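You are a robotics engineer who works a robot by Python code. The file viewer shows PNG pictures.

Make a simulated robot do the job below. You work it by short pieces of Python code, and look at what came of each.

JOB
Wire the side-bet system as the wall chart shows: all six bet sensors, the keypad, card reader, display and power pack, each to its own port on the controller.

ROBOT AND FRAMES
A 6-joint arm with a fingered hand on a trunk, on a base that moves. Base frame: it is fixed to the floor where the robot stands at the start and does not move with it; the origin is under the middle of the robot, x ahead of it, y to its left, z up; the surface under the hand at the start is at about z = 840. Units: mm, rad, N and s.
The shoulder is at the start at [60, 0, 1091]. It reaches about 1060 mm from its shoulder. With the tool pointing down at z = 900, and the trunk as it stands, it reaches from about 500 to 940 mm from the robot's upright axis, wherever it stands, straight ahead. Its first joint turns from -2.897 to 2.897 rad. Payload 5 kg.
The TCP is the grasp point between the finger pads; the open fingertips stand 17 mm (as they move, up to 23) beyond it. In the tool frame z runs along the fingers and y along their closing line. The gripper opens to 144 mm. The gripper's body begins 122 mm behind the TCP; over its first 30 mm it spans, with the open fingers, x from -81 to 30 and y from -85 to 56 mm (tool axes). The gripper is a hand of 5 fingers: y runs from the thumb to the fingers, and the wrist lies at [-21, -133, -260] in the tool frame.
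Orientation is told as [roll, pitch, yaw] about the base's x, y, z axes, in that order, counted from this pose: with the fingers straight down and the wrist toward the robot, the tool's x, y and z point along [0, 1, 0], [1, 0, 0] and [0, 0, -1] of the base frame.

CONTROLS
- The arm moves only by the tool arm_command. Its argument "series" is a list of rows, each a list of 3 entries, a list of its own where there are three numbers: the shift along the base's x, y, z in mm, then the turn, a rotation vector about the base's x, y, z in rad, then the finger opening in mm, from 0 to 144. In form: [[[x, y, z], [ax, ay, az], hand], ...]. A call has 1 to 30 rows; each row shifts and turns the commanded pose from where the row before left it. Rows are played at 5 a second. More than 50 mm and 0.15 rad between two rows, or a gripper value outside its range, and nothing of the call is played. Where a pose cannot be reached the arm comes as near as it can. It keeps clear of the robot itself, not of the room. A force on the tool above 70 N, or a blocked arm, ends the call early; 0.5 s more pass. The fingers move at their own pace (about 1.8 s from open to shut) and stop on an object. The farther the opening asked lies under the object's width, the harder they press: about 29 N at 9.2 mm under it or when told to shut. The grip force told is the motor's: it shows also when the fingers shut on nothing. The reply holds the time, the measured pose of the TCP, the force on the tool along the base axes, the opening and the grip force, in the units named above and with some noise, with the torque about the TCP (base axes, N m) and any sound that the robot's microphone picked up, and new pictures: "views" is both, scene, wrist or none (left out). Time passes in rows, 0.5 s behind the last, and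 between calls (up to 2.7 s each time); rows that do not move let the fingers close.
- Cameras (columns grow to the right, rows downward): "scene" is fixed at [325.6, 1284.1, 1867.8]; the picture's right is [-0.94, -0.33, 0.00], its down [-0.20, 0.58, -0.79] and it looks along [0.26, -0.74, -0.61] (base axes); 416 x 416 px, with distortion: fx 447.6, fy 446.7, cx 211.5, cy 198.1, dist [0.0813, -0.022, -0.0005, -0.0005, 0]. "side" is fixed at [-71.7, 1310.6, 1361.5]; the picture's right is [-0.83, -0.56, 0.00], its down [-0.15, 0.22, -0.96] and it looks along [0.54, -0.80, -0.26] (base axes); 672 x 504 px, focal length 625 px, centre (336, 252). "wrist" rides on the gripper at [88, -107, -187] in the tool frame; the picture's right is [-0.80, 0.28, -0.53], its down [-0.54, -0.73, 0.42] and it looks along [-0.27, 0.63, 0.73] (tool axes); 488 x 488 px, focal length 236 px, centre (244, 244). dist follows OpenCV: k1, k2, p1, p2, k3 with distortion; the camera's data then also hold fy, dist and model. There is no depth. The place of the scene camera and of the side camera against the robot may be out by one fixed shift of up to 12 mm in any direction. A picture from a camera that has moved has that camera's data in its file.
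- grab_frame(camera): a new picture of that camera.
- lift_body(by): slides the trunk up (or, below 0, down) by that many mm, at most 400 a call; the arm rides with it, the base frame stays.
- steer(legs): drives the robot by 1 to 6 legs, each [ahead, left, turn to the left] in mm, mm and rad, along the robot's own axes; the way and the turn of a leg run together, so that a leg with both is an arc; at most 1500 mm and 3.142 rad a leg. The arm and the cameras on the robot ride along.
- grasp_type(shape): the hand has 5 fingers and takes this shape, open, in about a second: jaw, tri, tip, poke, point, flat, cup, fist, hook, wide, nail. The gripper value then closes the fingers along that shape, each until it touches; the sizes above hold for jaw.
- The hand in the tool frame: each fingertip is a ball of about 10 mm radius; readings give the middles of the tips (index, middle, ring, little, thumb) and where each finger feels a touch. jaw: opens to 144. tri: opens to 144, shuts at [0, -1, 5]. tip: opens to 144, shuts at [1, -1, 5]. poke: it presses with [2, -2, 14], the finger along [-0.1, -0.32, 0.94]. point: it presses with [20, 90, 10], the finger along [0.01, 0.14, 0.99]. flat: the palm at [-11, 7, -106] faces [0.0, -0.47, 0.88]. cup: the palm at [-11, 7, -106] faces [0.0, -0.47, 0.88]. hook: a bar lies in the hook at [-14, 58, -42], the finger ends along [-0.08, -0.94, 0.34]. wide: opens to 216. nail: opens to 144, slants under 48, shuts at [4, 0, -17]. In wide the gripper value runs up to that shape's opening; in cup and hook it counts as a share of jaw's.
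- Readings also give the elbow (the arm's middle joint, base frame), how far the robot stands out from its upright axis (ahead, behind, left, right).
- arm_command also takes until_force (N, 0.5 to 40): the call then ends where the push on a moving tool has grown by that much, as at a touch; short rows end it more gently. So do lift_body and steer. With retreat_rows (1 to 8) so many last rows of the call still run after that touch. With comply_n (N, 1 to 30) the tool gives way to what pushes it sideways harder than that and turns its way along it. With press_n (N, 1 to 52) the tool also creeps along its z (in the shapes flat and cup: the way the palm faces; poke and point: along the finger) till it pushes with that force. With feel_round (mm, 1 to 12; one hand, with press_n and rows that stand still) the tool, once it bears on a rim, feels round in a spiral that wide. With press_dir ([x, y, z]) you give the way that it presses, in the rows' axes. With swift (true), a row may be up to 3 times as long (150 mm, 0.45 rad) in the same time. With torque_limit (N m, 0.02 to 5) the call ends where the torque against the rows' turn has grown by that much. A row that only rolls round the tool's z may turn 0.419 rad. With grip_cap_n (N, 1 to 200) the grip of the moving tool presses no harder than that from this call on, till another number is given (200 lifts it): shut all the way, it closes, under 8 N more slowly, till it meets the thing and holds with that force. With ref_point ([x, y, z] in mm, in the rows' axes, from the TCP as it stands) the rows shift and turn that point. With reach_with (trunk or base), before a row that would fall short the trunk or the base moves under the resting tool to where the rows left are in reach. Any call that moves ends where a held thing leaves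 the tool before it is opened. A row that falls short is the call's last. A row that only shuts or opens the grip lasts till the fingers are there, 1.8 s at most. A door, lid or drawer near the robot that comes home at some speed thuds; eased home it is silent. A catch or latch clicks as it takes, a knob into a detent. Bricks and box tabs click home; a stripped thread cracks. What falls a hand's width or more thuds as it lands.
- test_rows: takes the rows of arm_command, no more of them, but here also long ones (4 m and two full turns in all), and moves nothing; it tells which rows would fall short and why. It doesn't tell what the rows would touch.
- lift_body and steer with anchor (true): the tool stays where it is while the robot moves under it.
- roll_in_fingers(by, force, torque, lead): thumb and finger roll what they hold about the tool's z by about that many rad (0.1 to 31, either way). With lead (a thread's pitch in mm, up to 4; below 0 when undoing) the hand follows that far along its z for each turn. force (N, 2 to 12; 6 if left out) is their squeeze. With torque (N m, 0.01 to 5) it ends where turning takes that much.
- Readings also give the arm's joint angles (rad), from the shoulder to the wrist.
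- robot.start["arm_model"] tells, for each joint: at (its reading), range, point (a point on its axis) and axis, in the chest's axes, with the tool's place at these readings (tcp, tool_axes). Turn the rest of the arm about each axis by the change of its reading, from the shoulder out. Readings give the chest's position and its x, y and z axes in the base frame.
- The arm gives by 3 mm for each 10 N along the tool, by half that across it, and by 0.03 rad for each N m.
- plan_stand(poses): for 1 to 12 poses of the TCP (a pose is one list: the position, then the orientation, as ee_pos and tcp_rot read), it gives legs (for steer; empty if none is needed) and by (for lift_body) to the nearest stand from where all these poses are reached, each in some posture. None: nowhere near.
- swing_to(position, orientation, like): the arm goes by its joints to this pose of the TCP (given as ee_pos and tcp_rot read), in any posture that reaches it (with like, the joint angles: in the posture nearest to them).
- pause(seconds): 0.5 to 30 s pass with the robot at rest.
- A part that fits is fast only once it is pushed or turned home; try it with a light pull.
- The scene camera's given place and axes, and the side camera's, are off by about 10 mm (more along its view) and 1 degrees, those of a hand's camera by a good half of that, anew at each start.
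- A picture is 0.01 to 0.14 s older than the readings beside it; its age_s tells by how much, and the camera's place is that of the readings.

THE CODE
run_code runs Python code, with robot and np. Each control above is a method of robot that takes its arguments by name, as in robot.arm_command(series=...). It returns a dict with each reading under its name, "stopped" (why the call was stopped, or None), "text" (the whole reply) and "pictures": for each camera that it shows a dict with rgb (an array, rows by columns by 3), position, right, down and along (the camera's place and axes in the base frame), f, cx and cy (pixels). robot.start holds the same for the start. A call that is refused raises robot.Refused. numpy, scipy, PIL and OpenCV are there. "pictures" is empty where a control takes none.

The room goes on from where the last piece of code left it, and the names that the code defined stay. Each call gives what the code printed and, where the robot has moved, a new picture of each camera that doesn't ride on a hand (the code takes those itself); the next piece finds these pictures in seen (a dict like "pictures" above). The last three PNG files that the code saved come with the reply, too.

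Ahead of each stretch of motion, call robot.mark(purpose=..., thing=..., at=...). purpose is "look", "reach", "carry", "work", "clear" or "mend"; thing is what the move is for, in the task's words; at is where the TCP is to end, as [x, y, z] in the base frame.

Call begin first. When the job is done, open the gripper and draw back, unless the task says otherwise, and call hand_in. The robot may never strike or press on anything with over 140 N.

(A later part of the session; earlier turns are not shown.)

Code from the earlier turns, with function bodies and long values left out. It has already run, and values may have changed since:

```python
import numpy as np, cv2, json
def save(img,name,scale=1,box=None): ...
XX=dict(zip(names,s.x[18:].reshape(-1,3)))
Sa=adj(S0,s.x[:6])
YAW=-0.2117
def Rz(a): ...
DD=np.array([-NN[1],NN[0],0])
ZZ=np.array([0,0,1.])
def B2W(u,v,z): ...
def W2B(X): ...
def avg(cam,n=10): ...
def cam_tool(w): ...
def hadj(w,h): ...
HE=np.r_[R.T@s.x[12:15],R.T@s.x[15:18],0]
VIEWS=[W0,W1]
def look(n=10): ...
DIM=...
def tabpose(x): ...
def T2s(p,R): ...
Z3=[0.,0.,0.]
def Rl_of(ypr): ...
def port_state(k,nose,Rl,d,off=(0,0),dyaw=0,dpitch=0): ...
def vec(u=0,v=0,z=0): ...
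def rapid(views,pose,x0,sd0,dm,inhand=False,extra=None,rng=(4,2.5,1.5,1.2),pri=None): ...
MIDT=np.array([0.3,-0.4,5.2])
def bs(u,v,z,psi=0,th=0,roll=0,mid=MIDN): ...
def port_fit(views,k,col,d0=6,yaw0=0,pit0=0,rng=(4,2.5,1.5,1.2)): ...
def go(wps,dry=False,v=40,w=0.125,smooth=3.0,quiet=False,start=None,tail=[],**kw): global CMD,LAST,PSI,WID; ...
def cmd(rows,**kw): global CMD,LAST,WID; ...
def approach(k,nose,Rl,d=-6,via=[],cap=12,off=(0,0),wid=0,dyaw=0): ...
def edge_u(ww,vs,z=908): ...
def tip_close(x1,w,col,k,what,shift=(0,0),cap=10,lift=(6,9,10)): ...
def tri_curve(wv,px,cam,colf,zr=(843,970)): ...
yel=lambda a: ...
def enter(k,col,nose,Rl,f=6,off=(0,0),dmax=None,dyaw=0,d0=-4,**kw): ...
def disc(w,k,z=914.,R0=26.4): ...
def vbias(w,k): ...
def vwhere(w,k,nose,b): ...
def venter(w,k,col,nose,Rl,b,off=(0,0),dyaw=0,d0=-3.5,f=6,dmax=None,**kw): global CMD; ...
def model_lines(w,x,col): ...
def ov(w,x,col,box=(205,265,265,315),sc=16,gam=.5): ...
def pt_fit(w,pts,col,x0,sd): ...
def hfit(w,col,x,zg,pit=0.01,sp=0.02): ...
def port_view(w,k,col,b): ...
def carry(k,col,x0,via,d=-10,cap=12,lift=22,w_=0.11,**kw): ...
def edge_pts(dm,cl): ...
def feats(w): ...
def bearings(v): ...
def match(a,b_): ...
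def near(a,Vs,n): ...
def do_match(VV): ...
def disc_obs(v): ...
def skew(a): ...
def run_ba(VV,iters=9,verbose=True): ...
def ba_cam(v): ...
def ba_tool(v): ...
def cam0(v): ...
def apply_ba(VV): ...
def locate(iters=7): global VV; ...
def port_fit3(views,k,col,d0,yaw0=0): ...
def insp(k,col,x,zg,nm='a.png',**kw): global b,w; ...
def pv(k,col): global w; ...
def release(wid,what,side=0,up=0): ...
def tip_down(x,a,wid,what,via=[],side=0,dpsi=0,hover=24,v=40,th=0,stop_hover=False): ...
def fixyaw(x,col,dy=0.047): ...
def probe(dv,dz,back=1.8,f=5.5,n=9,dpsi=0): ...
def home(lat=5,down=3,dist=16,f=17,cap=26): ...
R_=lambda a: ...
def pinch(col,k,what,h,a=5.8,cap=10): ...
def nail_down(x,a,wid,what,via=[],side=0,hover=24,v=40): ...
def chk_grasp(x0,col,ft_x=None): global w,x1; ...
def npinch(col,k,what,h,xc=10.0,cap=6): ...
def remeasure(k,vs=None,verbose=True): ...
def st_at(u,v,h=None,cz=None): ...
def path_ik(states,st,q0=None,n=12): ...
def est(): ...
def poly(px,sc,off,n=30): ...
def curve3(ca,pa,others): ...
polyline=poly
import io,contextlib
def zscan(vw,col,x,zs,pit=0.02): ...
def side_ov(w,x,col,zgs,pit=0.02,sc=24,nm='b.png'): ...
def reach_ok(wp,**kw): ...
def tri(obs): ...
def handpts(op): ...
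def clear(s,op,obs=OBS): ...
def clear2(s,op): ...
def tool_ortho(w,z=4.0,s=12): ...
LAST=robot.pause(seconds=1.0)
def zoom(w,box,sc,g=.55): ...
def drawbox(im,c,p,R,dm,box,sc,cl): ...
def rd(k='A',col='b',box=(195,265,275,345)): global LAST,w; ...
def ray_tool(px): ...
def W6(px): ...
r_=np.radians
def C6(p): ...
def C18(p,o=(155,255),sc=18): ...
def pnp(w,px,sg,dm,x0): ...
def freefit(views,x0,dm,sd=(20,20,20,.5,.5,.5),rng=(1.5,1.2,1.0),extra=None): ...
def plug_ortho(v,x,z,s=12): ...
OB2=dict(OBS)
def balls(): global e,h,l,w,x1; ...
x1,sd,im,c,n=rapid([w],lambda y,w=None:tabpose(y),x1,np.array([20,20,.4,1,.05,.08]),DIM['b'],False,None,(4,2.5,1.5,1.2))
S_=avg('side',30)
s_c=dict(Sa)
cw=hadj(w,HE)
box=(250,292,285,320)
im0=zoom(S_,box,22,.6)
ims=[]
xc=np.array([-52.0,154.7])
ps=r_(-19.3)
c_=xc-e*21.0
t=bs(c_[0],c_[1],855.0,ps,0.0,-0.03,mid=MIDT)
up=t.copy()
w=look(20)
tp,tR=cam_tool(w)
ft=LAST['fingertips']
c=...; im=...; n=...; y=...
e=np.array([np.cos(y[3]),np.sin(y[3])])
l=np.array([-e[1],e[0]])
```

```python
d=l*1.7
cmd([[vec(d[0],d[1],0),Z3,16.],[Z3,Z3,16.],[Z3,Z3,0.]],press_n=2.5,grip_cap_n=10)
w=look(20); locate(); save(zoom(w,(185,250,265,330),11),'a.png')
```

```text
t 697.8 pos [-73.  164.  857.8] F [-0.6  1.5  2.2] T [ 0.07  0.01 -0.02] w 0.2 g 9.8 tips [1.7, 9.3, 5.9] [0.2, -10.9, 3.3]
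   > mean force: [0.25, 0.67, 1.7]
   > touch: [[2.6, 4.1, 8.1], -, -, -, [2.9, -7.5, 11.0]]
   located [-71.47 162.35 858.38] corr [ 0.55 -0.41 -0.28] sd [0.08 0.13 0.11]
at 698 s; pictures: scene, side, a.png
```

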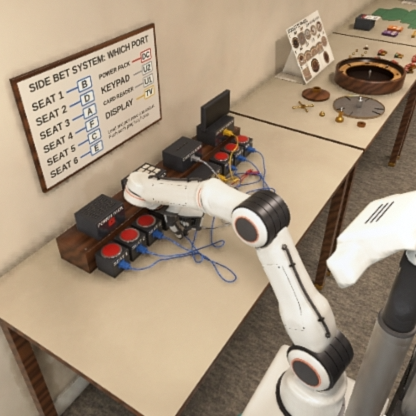

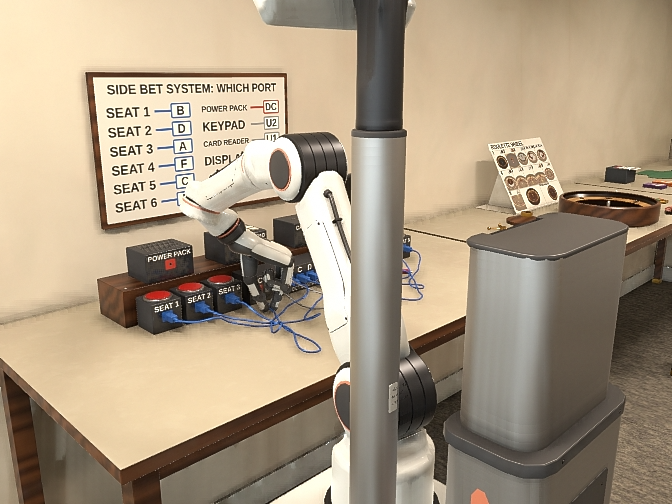

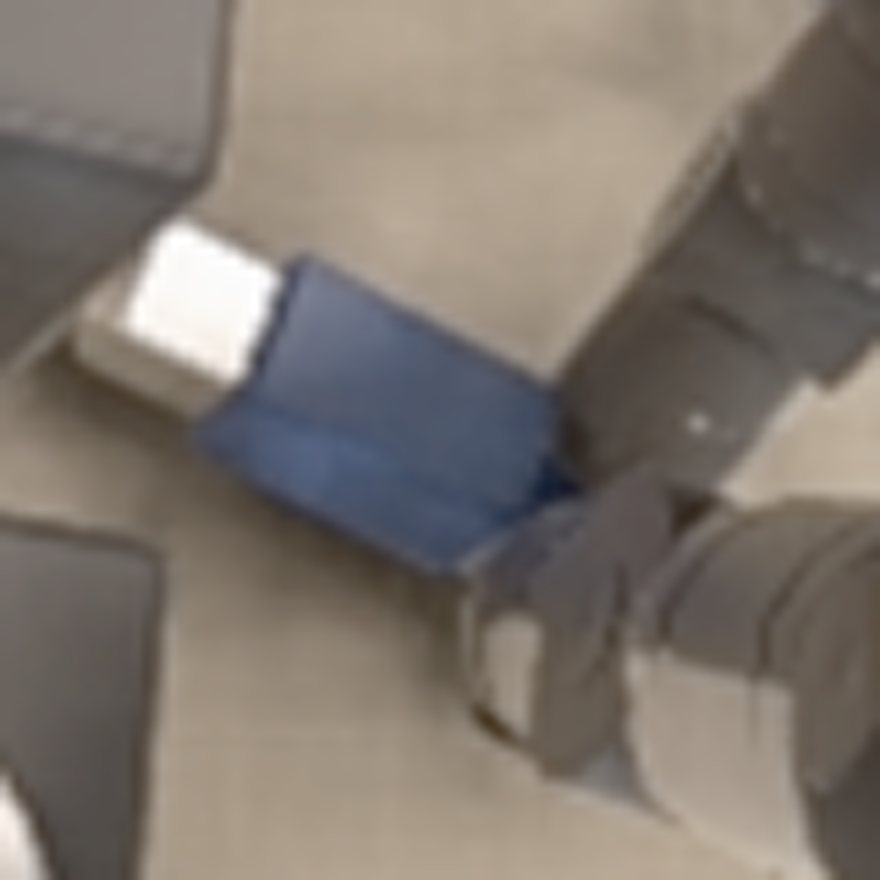

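```python
robot.mark(purpose='carry',thing='blue plug to port A',at=[float(q) for q in B2W(-62,78,882)])
cmd([[vec(0,0,2.5),Z3,0.],[vec(-1,0,4),Z3,0.],[vec(-2,0,6),Z3,0.],[vec(-3,0,6),Z3,0.]],grip_cap_n=10)
w=look(20); locate(); save(zoom(w,(185,250,265,330),11),'a.png')
y,sd,im,c,n=freefit([w],np.array([22.5,-1,9.5,-0.02,0.13,0.08]),DIM['b'],sd=(20,20,1.0,.5,.5,.5),rng=(3,2,1.5,1.2)); print(y[:3].round(1),np.degrees(y[3:]).round(1),sd[:3].round(1),np.degrees(sd[3:]).round(1),round(c,2),n)
save(im,'c.png'); S_=avg('side',30); save(zoom(S_,(240,272,290,317),18,.6),'b.png')
```

```text
t 699.1 pos [-78.4 162.7 877.4] F [-0.2  0.1 -0.2] T [ 0.    0.   -0.03] w 0.2 g 9.7 tips [1.7, 9.3, 5.9] [0.2, -10.9, 3.3]
   > touch: [[1.6, 3.2, 8.2], -, -, -, [1.8, -3.4, 8.2]]
   located [-77.65 161.1  876.88] corr [-0.7  -0.1   1.19] sd [0.08 0.13 0.11]
[24.5 -3.2  8.5] [6.6 0.1 5.7] [0.3 0.5 0.9] [1.  1.9 2.2] 0.09 116
at 699 s; pictures: scene, side, a.png, c.png, b.png
```

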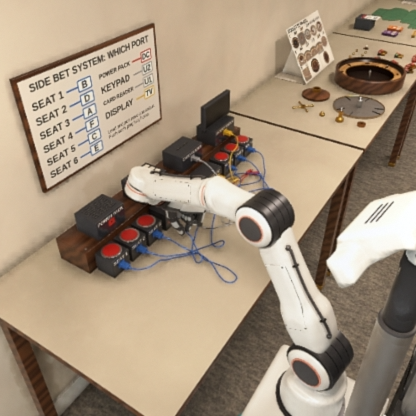

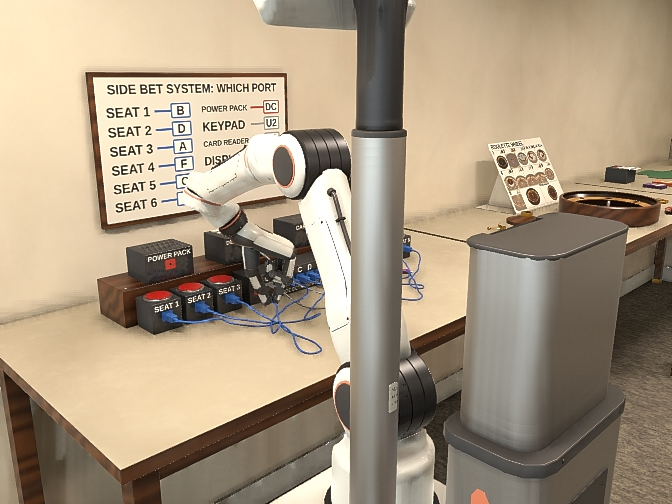

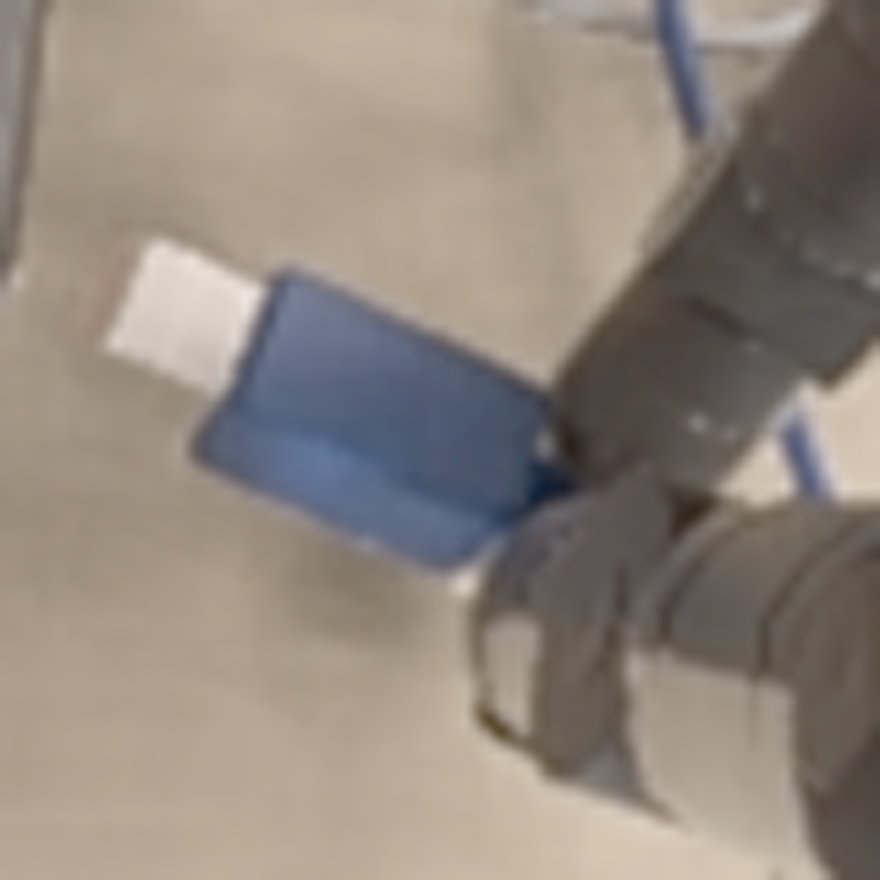

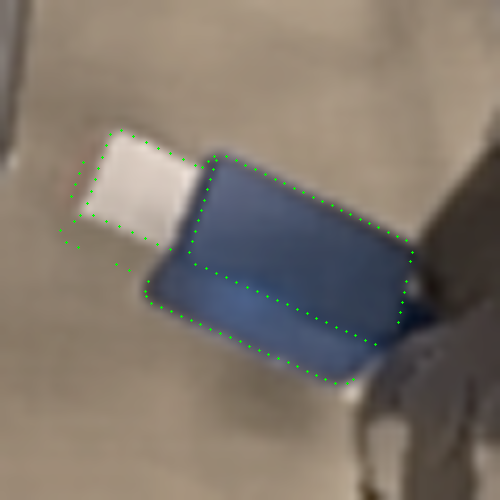

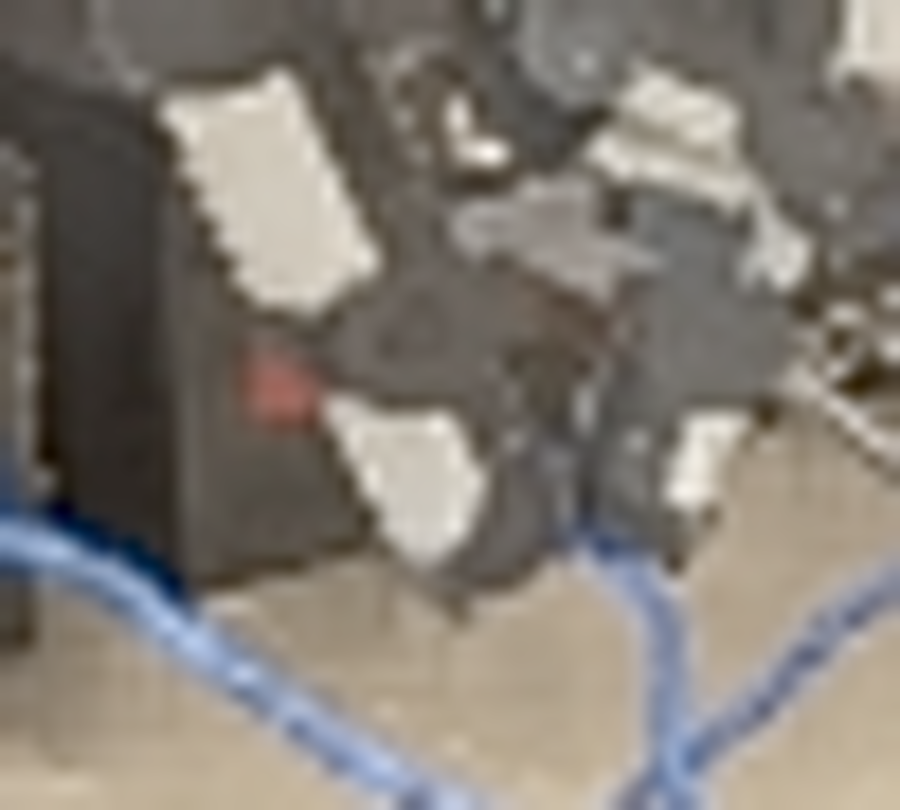

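```python
w=look(40); locate()
def relfit(v,x0,zr=9.3,yr=-0.1,szr=0.5,syr=0.6,sc=1.0,pit=None):
    dm=DIM['b'].copy(); dm[:3]+=sc*np.array([.8,.6,.5]); dm[4:]+=sc*.3
    def ex(y):
        R=Rl_of(y[3:]); p=y[:3]+R[:,0]*(1.7-y[0])/R[0,0]; return [(p[2]-zr)/szr,(p[1]-yr)/syr]+([] if pit is None else [(y[4]-pit)/0.003])
    y,sd,im,c,n=freefit([v],x0,dm,sd=(20,20,20,.5,.5,.5),rng=(2,1.5,1.2,1.0),extra=ex)
    R=Rl_of(y[3:]); print(y[:3].round(1),np.degrees(y[3:]).round(1),'sd',np.degrees(sd[3:]).round(1),'nose',(y[:3]+R[:,0]*25.4).round(1),'relief',(y[:3]+R[:,0]*(1.7-y[0])/R[0,0]).round(1),round(c,3),n)
    return y,im
vt=[v for v in VIEWS[-6:] if abs(v['r']['time']-697.8)<.2][-1]
for sc in(0,1):
    print('table'); y0,im0=relfit(vt,np.array([23.5,-1.5,10.,0.06,0.04,0.08]),sc=sc)
    print('air'); y1,im1=relfit(w,np.array([23.8,-2.4,10.,0.1,0.04,0.08]),sc=sc)
for p_ in(-0.05,0,0.05,0.1,0.15): relfit(w,y1,pit=p_)
save(np.hstack([im0,im1]),'a.png')
```

```text
located [-77.62 161.02 876.8 ] corr [-0.66 -0.17  1.11] sd [0.08 0.12 0.1 ]
table
[26.6 -5.7  2.1] [ 12.1 -15.6  12.1] sd [1.7 2.8 4.3] nose [ 50.5 -10.8  -4.7] relief [ 1.7 -0.4  9.2] 0.125 64
air
[24.8 -3.5  7.9] [ 8.2 -2.8  6.7] sd [1.2 2.2 2.2] nose [50.  -7.1  6.7] relief [ 1.7 -0.2  9.1] 0.073 106
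table
[23.3 -1.  10.9] [ 1.3  4.3 10. ] sd [1.7 3.1 4.2] nose [48.6 -1.6 12.8] relief [ 1.7 -0.5  9.2] 0.123 82
air
[23.4 -1.  12.7] [2.1 9.  2.2] sd [1.2 2.2 1.8] nose [48.5 -1.9 16.7] relief [ 1.7 -0.2  9.3] 0.105 104
[24.7 -3.3  8.3] [ 8.2 -2.9 -0.8] sd [0.5 0.2 1.8] nose [49.8 -6.9  7.1] relief [ 1.7 -0.   9.5] 0.079 109
[24.2 -2.6  9.5] [ 6.8 -0.   0.2] sd [0.5 0.2 1.7] nose [49.4 -5.7  9.5] relief [1.7 0.  9.5] 0.084 106
[23.6 -2.1 10.5] [5.3 2.9 1.1] sd [0.5 0.2 1.7] nose [48.9 -4.4 11.8] relief [ 1.7 -0.1  9.4] 0.085 105
[23.7 -1.6 11.6] [3.9 5.7 1.6] sd [0.5 0.2 1.7] nose [48.9 -3.3 14.1] relief [ 1.7 -0.1  9.4] 0.074 110
[21.9 -1.  12.3] [2.3 8.6 2.2] sd [0.5 0.2 1.9] nose [47.  -2.  16.1] relief [ 1.7 -0.2  9.2] 0.069 106
at 699 s; pictures: a.png
```

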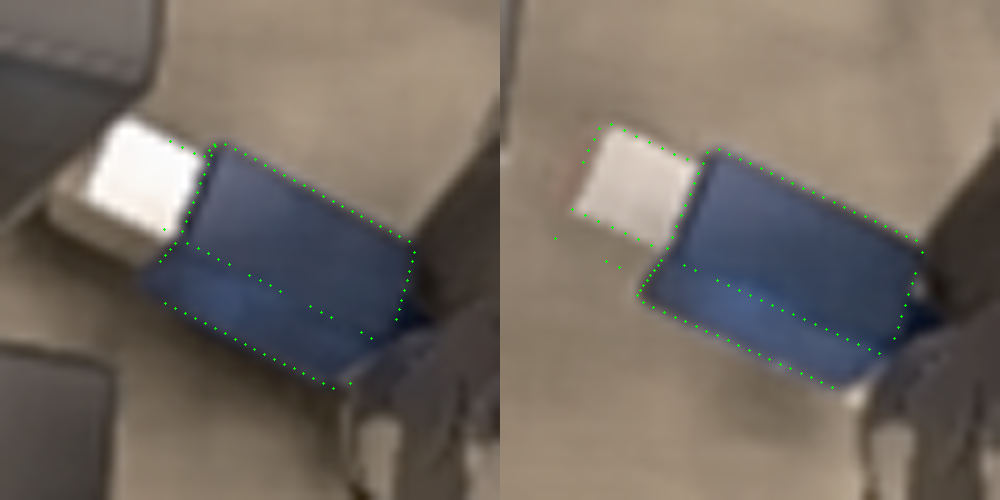

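```python
x=np.array([23.3,-1.05,12.5,r_(2.2),r_(8.6),r_(3.5)]); Rl=Rl_of(x[3:]); nose=x[:3]+Rl[:,0]*25.4; W_air=w
E=port_state('A',nose,Rl,-6,(0.4,0.4)); a3=E[3:]; print(E[:3],np.degrees(a3),clear(E,0,OB2)); s_=est()
robot.mark(purpose='carry',thing='blue plug to port A',at=[float(q) for q in B2W(*E[:3])])
go([(-98,152,897,s_[3]*.7,0.05,-0.04,0,20),(-116,118,903,s_[3]*.3,0.11,-0.05,0,25),(-118,86,893,*a3,0,20),(-108,E[1]+2,E[2]-2,*a3,0,12),(-82,E[1]+2,E[2]-2,*a3,0,12),(*E,0,7)],smooth=1.5,grip_cap_n=10)
w=look(30); locate(); y,im=relfit(w,x); print(vwhere(w,'A',nose,(0,0)),np.degrees(T2s(*cam_tool(w))[3:]))
save(np.hstack([zoom(W_air,(185,262,245,312),10),zoom(w,(185,262,245,312),10)]),'a.png'); save(zoom(w,(160,230,280,340),8),'c.png')
S_=avg('side',30); save(zoom(S_,(260,260,310,305),18,.6),'b.png')
```

```text
[-63.88  78.63 884.73] [-2.18  8.73 -3.17] {'shelf': 117.9, 'S1': 208.7, 'PP': 179.4, 'S3': 79.9, 'ctl': 43.5, 'U1': 8.2, 'S3p': 95.6, 'KPp': 89.5}
rows 13 ikerr 0.0 margins [2.52 1.62 0.72 1.68 1.21 1.53] min|j6| 1.08 maxstep 0.15 end [ 0.32  0.3   0.    1.68 -1.1   1.13  1.44]
t 702.0 pos [-66.3  81.5 884. ] F [ 0.5 -0.3 -0.2] T [-0.01 -0.02 -0.02] w 0.2 g 10.2 tips [1.7, 9.3, 5.9] [0.2, -10.9, 3.3]
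   > touch: [[1.4, 2.4, 7.8], -, -, -, [1.3, -3.0, 8.5]]
   err [-1.63  2.08 -0.17] [ 0.1 -0.3  0.2]
   located [-65.09  80.   885.08] corr [ 0.08 -1.    0.37] sd [0.12 0.14 0.17]
[22.7 -0.5 13.7] [ 1.1 11.7  2.3] sd [1.3 2.4 1.9] nose [47.6 -1.  18.9] relief [ 1.7 -0.1  9.4] 0.109 114
[-7.26  1.93  0.49] [-2.02  8.42 -3.  ]
at 702 s; pictures: scene, side, a.png, c.png, b.png
```

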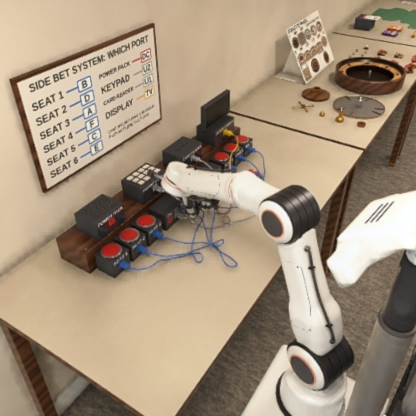

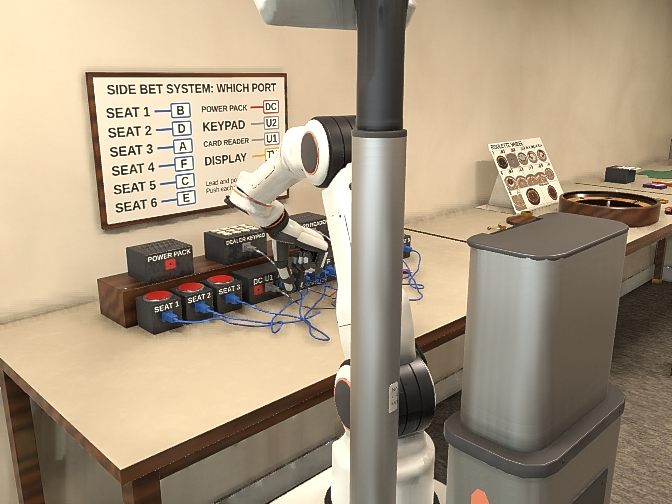

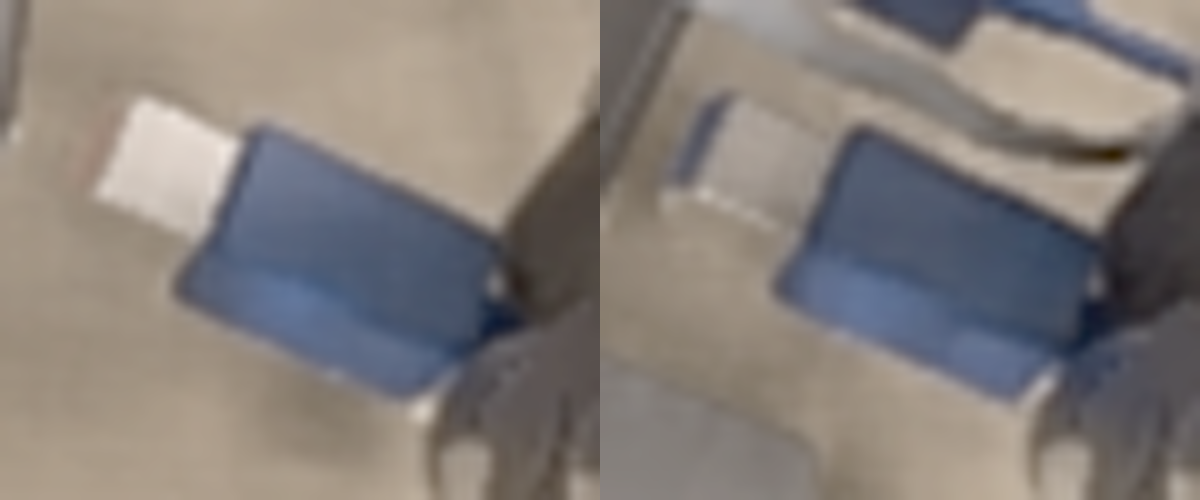

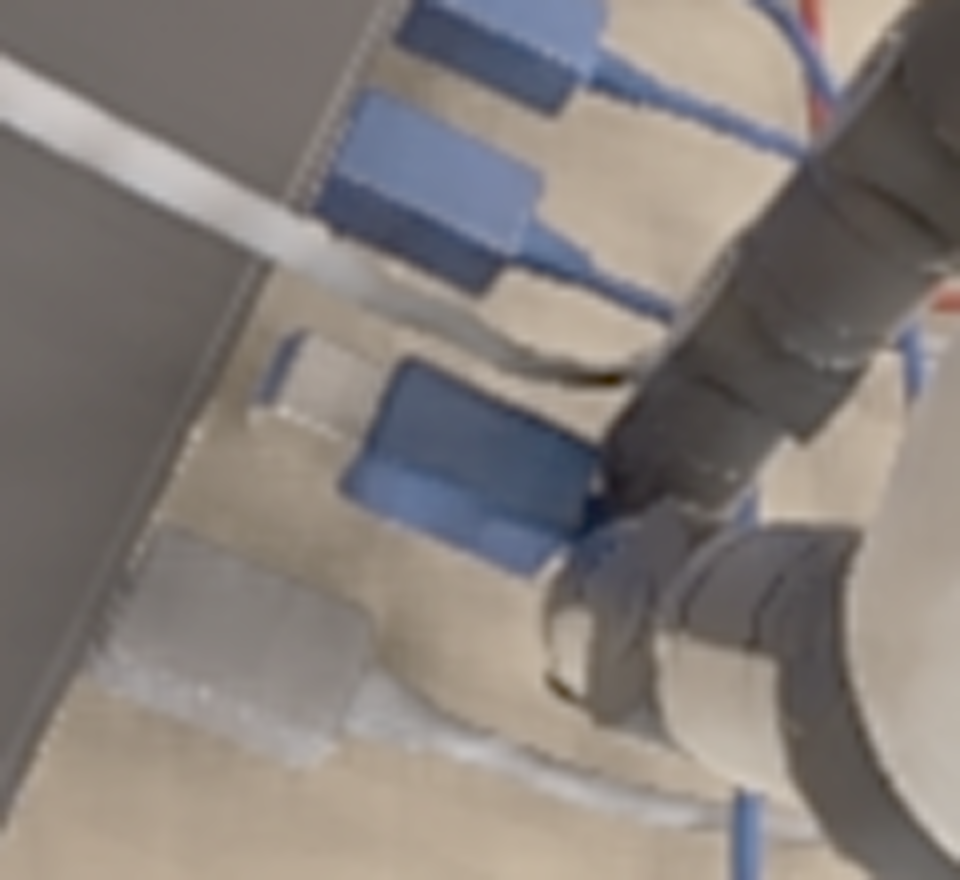

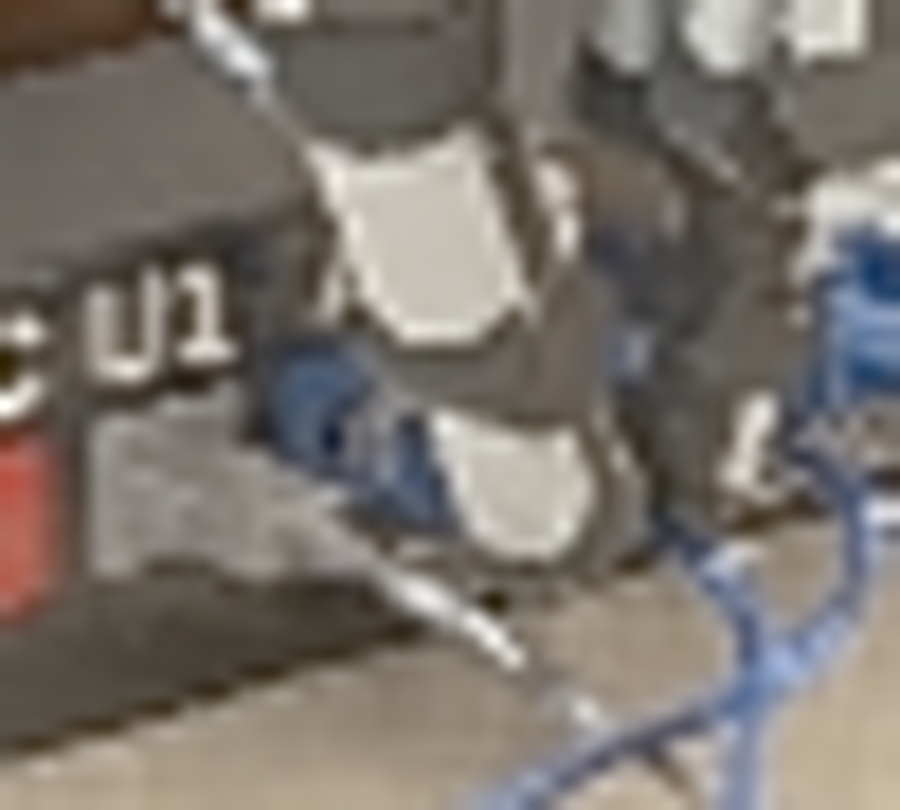

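```python
S_=avg('side',60); s_c=dict(Sa); s_c['rgb']=S_['rgb']; box=(268,272,294,296); sc=20; im0=zoom(S_,box,sc,.55); tp,tR=cam_tool(w); ims=[im0.copy()]
for p_ in(0.05,0.15,0.24):
    with contextlib.redirect_stdout(io.StringIO()): y,_=relfit(w,x,pit=p_)
    print(np.degrees(y[3:]).round(1),(y[:3]+Rl_of(y[3:])[:,0]*25.4).round(1),vwhere(w,'A',y[:3]+Rl_of(y[3:])[:,0]*25.4,(0,0)))
    im=im0.copy(); R=tR@Rl_of(y[3:]); p=tp+tR@y[:3]
    drawbox(im,s_c,p,R,DIM['b'],box,sc,(0,255,0)); drawbox(im,s_c,p+R[:,0]*19.4,R,[12,11.7,8],box,sc,(255,255,0))
    drawbox(im,s_c,XX['A']+.4*DD+.4*ZZ,Rz(YAW),[0.01,12.5,8.8],box,sc,(255,0,0)); ims.append(im)
save(np.vstack([np.hstack(ims[:2]),np.hstack(ims[2:])]),'a.png')
```

```text
[ 5.3  2.9 -0.8] [48.8 -4.5 11.8] [-7.37  4.68  4.87]
[2.9 8.6 1.1] [47.4 -2.3 16.2] [-8.28  2.28  0.44]
[-0.  13.7  2.9] [47.2 -0.1 20.4] [-7.9  -0.18 -3.68]
at 702 s; pictures: a.png
```

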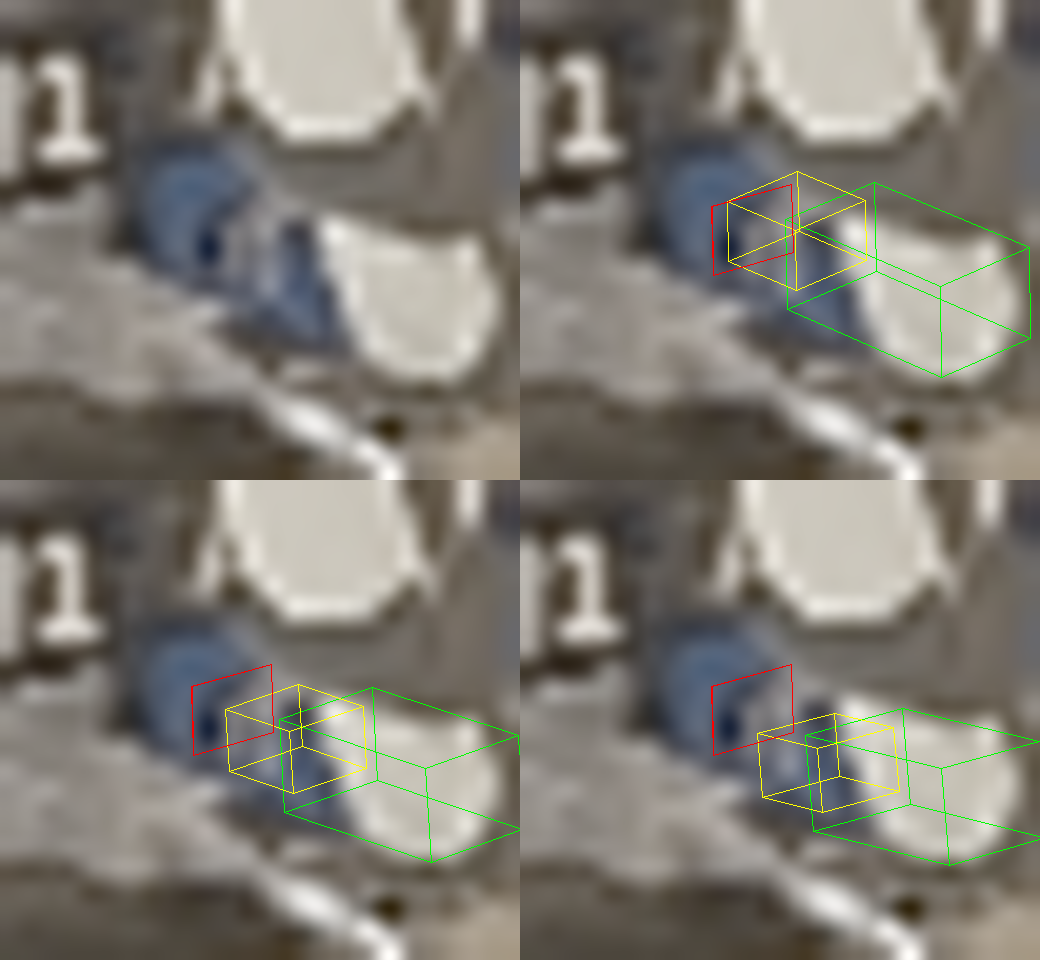

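```python
with contextlib.redirect_stdout(io.StringIO()): x,_=relfit(w,x,pit=r_(7.8))
x[5]=r_(2.5); Rl=Rl_of(x[3:]); nose=x[:3]+Rl[:,0]*25.7; print(x[:3],np.degrees(x[3:]),nose)
s0=T2s(*cam_tool(w)); E=port_state('A',nose,Rl,-4,(0.4,0.4))
robot.mark(purpose='work',thing='push the plug into port A',at=[float(q) for q in B2W(*port_state('A',nose,Rl,11)[:3])])
go([(*E,0,2.0)],start=s0,smooth=0.5,w=0.03,quiet=True,until_force=3)
w=look(20); locate(); print(vwhere(w,'A',nose,(0,0)),np.degrees(T2s(*cam_tool(w))[3:]))
save(np.hstack([zoom(W_air,(185,262,245,312),10),zoom(w,(185,262,245,312),10)]),'a.png')
```

```text
[22.27 -1.23 12.09] [3.29 7.8  2.5 ] [47.69 -2.69 15.58]
t 703.3 pos [-59.9  79.3 883.9] F [-0.3 -0.8  0.1] T [ 0.02 -0.02  0.01] w 0.2 g 10.3 tips [1.7, 9.3, 5.9] [0.2, -10.9, 3.3]
   > touch: [[2.6, 3.7, 7.7], -, -, -, [0.8, -3.1, 7.9]]
   err [ 1.19 -0.02 -1.29] [0.  0.4 0. ]
   located [-60.11  78.21 884.34] corr [ 0.04 -0.91  1.63] sd [0.1  0.13 0.14]
[-3.07 -0.09  0.26] [-3.28  8.3  -2.14]
at 703 s; pictures: scene, side, a.png
```

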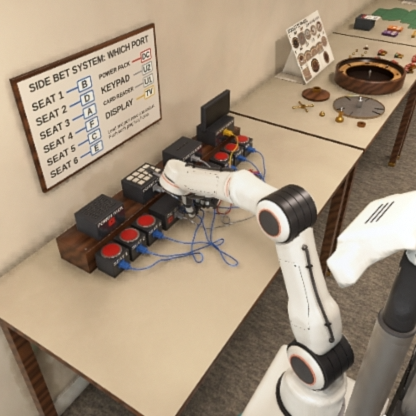

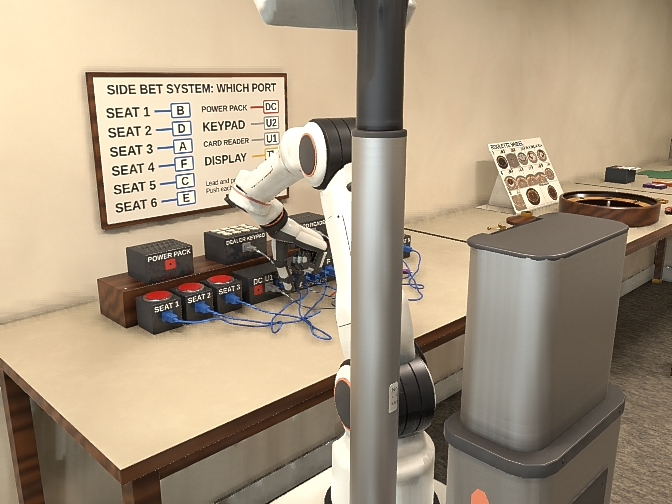

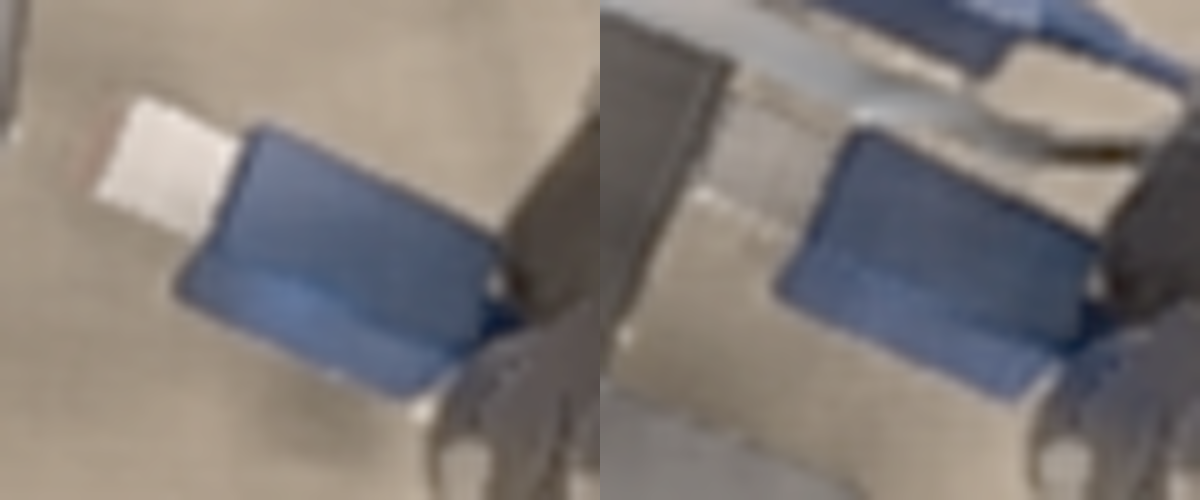

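```python
cmd([[vec(1.2,0.35,0.1),Z3,0.],[vec(1.2,0.15,0),Z3,0.]]+[[vec(1.3),Z3,0.]]*7,until_force=3)
w=look(20); locate(); print(vwhere(w,'A',nose,(0,0)))
save(np.hstack([zoom(W_air,(185,262,245,312),10),zoom(w,(185,262,245,312),10)]),'a.png'); save(port_view(w,'A','b',(0,0)),'b.png')
```

```text
t 705.1 pos [-57.2  80.2 883.8] F [-1.   0.6 -0.3] T [-0.01 -0.   -0.04] w 0.2 g 10.2 tips [1.7, 9.3, 5.9] [0.2, -10.9, 3.3]
   > touch: [[2.2, 3.0, 8.2], -, -, -, [0.8, -3.3, 8.3]]
   > stopped in row 7: the force on the tool changed by as much as was asked; the commanded pose now lies on the row's line, as far along as the tool got
   located [-55.94  78.62 884.45] corr [0.34 0.34 0.14] sd [0.1  0.11 0.12]
[1.1  0.32 0.34]
at 705 s; pictures: scene, side, a.png, b.png
```

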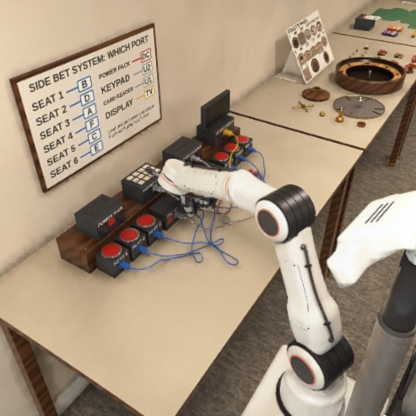

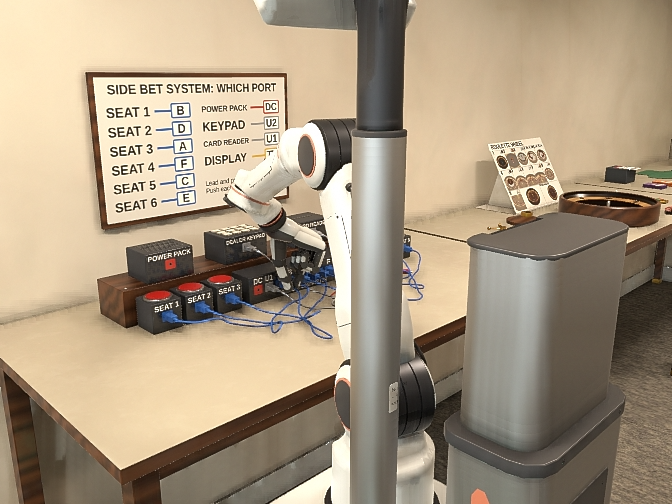

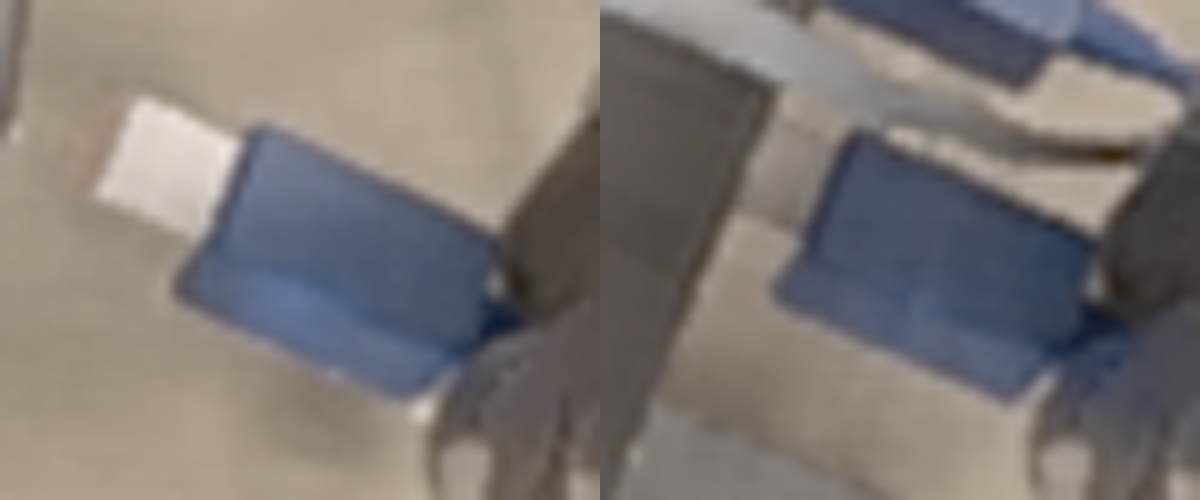

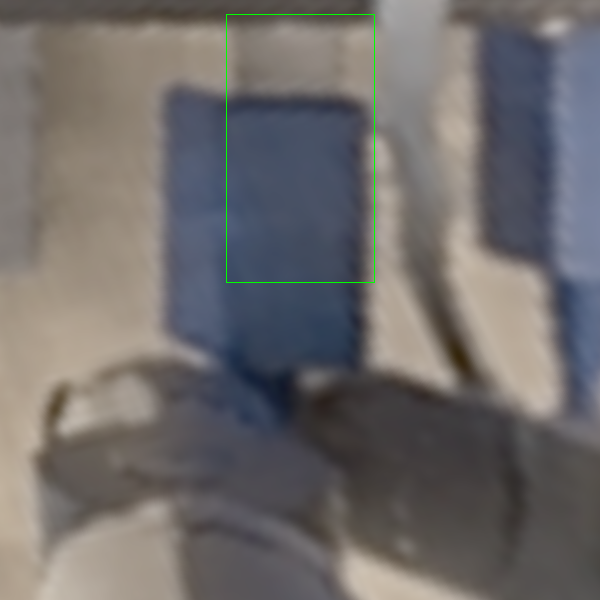

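```python
cmd([[vec(1.0),Z3,0.]]*9,until_force=7)
def show():
    global w
    w=look(20); locate(); print(vwhere(w,'A',nose,(0,0)))
    save(np.hstack([zoom(W_air,(185,262,245,312),10),zoom(w,(185,262,245,312),10)]),'a.png'); save(port_view(w,'A','b',(0,0)),'b.png')
show()
```

```text
t 707.5 pos [-51.5  79.6 882.5] F [-3.6  0.   1. ] T [ 0.03  0.04 -0.01] w 0.2 g 7.3 tips [1.9, 11.9, 6.0] [-1.1, -10.7, 3.2]
   > touch: [[3.3, 4.0, 8.2], -, -, -, [1.0, -3.4, 7.7]]
   > stopped in row 9: the force on the tool changed by as much as was asked; the commanded pose now lies on the row's line, as far along as the tool got
   located [-50.29  78.44 883.61] corr [ 0.14  0.17 -0.4 ] sd [0.09 0.11 0.12]
[ 6.74  0.11 -0.58]
at 708 s; pictures: scene, side, a.png, b.png
```

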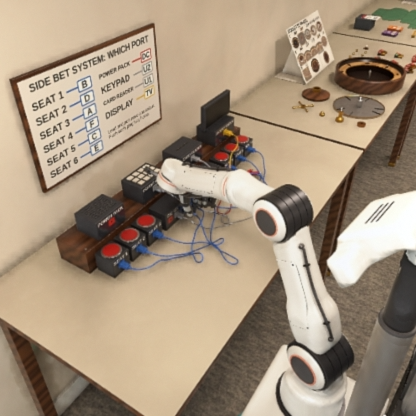

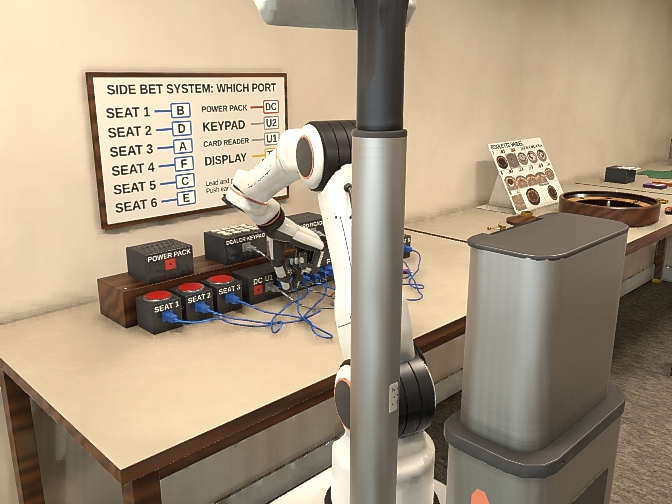

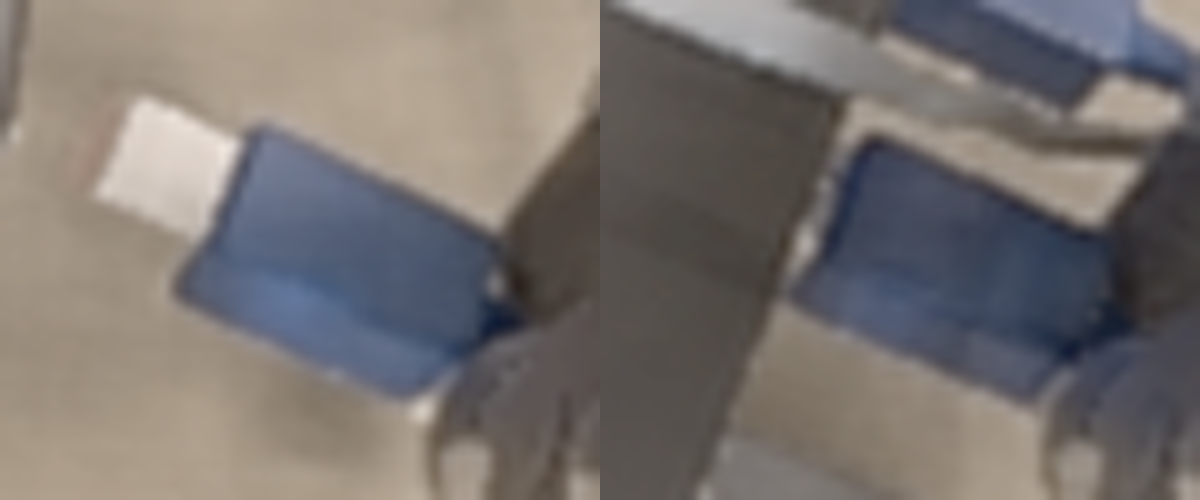

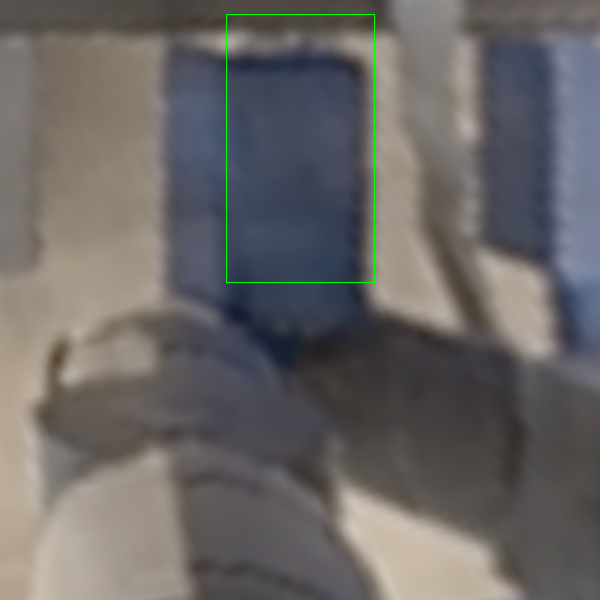

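```python
cmd([[vec(1.2,0.3,0.3),Z3,0.],[vec(1.4,0.3,0.2),Z3,0.]]+[[vec(1.4,0.1,0),Z3,0.]]*10,until_force=21,grip_cap_n=17)
print(LAST['text'][-400:]); show()
```

```text
t 710.6 pos [-45.4  82.  883.5] F [-8.9  0.1  2.3] T [ 0.    0.03 -0.1 ] w 0.2 g 4.8 tips [1.9, 11.9, 6.0] [-1.6, -10.5, 3.7]
   > touch: [[5.8, 6.7, 7.5], -, -, -, [0.6, -3.2, 7.9]]
   > heard: snap
   > stopped in row 12: the force on the tool changed by as much as was asked; the commanded pose now lies on the row's line, as far along as the tool got
wn, up): [-341.0, 249.0]
robot x, y, heading: [251.1, 624.9, -0.204]
stands out: [726.0, 319.0, 319.0, 370.0]
chest position: [251.1, 626.8, 931.1]
chest axes: [[0.9787, -0.2052, -0.0004], [0.2052, 0.9787, 0.0002], [0.0004, -0.0002, 1.0]]
heard: snap
stopped in row 12: the force on the tool changed by as much as was asked; the commanded pose now lies on the row's line, as far along as the tool got
   located [-44.15  79.64 884.85] corr [-0.71  0.04 -0.57] sd [0.09 0.1  0.11]
[12.78  1.09  0.18]
at 711 s; pictures: scene, side, a.png, b.png
```

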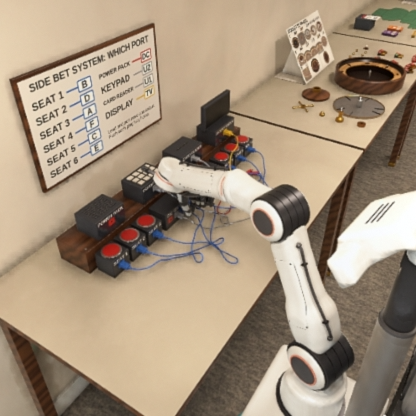

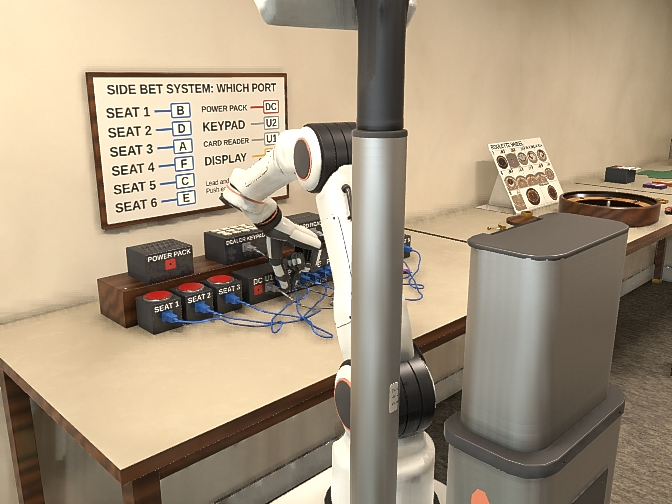

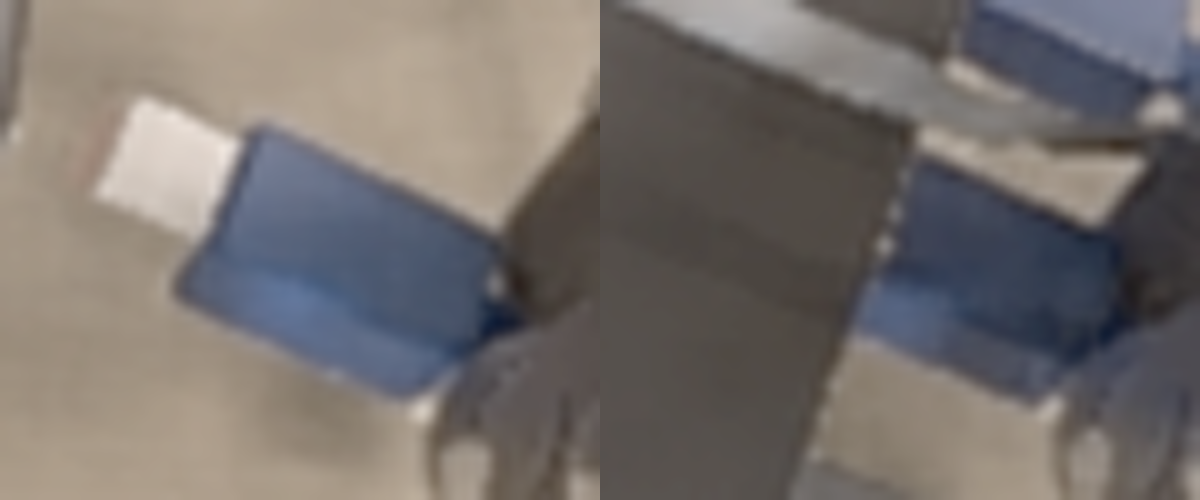

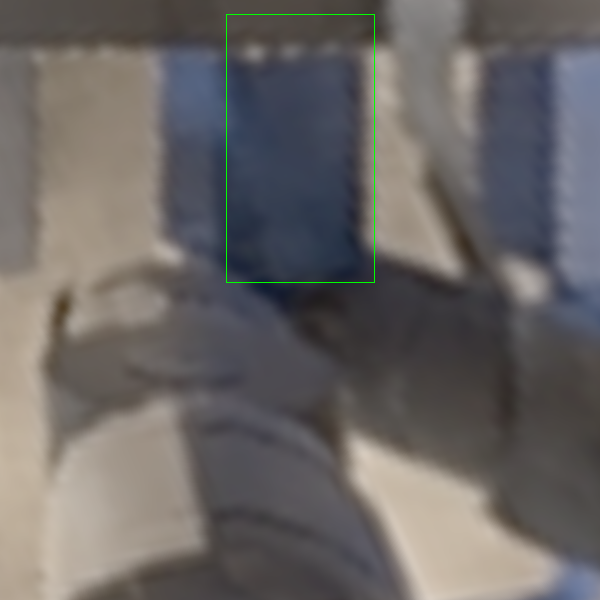

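```python
release(11,'blue plug in port A')
s_=est()
go([(s_[0]-12,s_[1],s_[2]+6,*s_[3:],12,10),(-95,70,925,0,0.1,-0.04,18,25),(-125,50,950,0,0.05,-0.03,22,25)],smooth=1,quiet=True)
w=look(25); locate(); ims=[]
for kk,cc in(('U1','g'),('A','b'),('B','b'),('C','b'),('D','b'),('E','b')):
    xx,_,im=port_fit([w],kk,cc,d0=DIM[cc][3]-1.2); ims.append(cv2.resize(im,(330,330)))
save(np.vstack([np.hstack(ims[:3]),np.hstack(ims[3:])]),'a.png')
save(cv2.resize((255*(w['rgb']/255.)**.75).astype(np.uint8),None,fx=2,fy=2,interpolation=cv2.INTER_CUBIC),'b.png')
```

```text
t 711.9 pos [-44.6  81.3 884.3] F [-4.6 -0.9  1. ] T [0.01 0.02 0.  ] w 14.1 g 0.1 tips [1.2, 15.4, 6.1] [-0.8, -18.1, 3.7]
   > touch: [[8.0, 9.1, 6.2], -, -, -, [5.4, -26.2, 5.8]]
t 713.8 pos [-125.2   50.8  950.8] F [-0.1  0.1 -1.5] T [-0.04 -0.02  0.01] w 21.2 g 0.0 tips [0.3, 21.1, 4.1] [-0.2, -21.8, 4.8]
   err [ 0.67 -0.48  0.64] [0.1 0.  0.3]
   located [-125.21   49.86  950.77] corr [-1.26  0.58  0.71] sd [0.17 0.21 0.2 ]
U1 gap 1.68 off [1.05 0.21] ypr [-0.6 -1.3  3.2] sd [0.15 0.27 0.58] [0.8 2.1 1.9] c 0.27 99
A gap 1.22 off [0.96 0.04] ypr [-0.2 -0.9  1.3] sd [0.14 0.27 0.58] [0.9 1.6 1.4] c 0.2 96
B gap 1.12 off [0.26 0.24] ypr [ 1.2 -2.8  1.8] sd [0.14 0.35 0.58] [1.  1.4 1.5] c 0.27 111
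C gap 1.1 off [0.1  0.37] ypr [-0.   2.8  0.5] sd [0.18 0.41 0.57] [1.3 2.1 1.5] c 0.2 100
D gap 1.6 off [-0.21  0.19] ypr [ 1.9 -1.7 -0.4] sd [0.16 0.48 0.56] [1.2 1.4 1.7] c 0.18 109
E gap 1.32 off [-0.09  0.26] ypr [ 0.7  2.3 -1. ] sd [0.19 0.53 0.55] [1.8 2.2 1.7] c 0.11 97
at 714 s; pictures: scene, side, a.png, b.png
```

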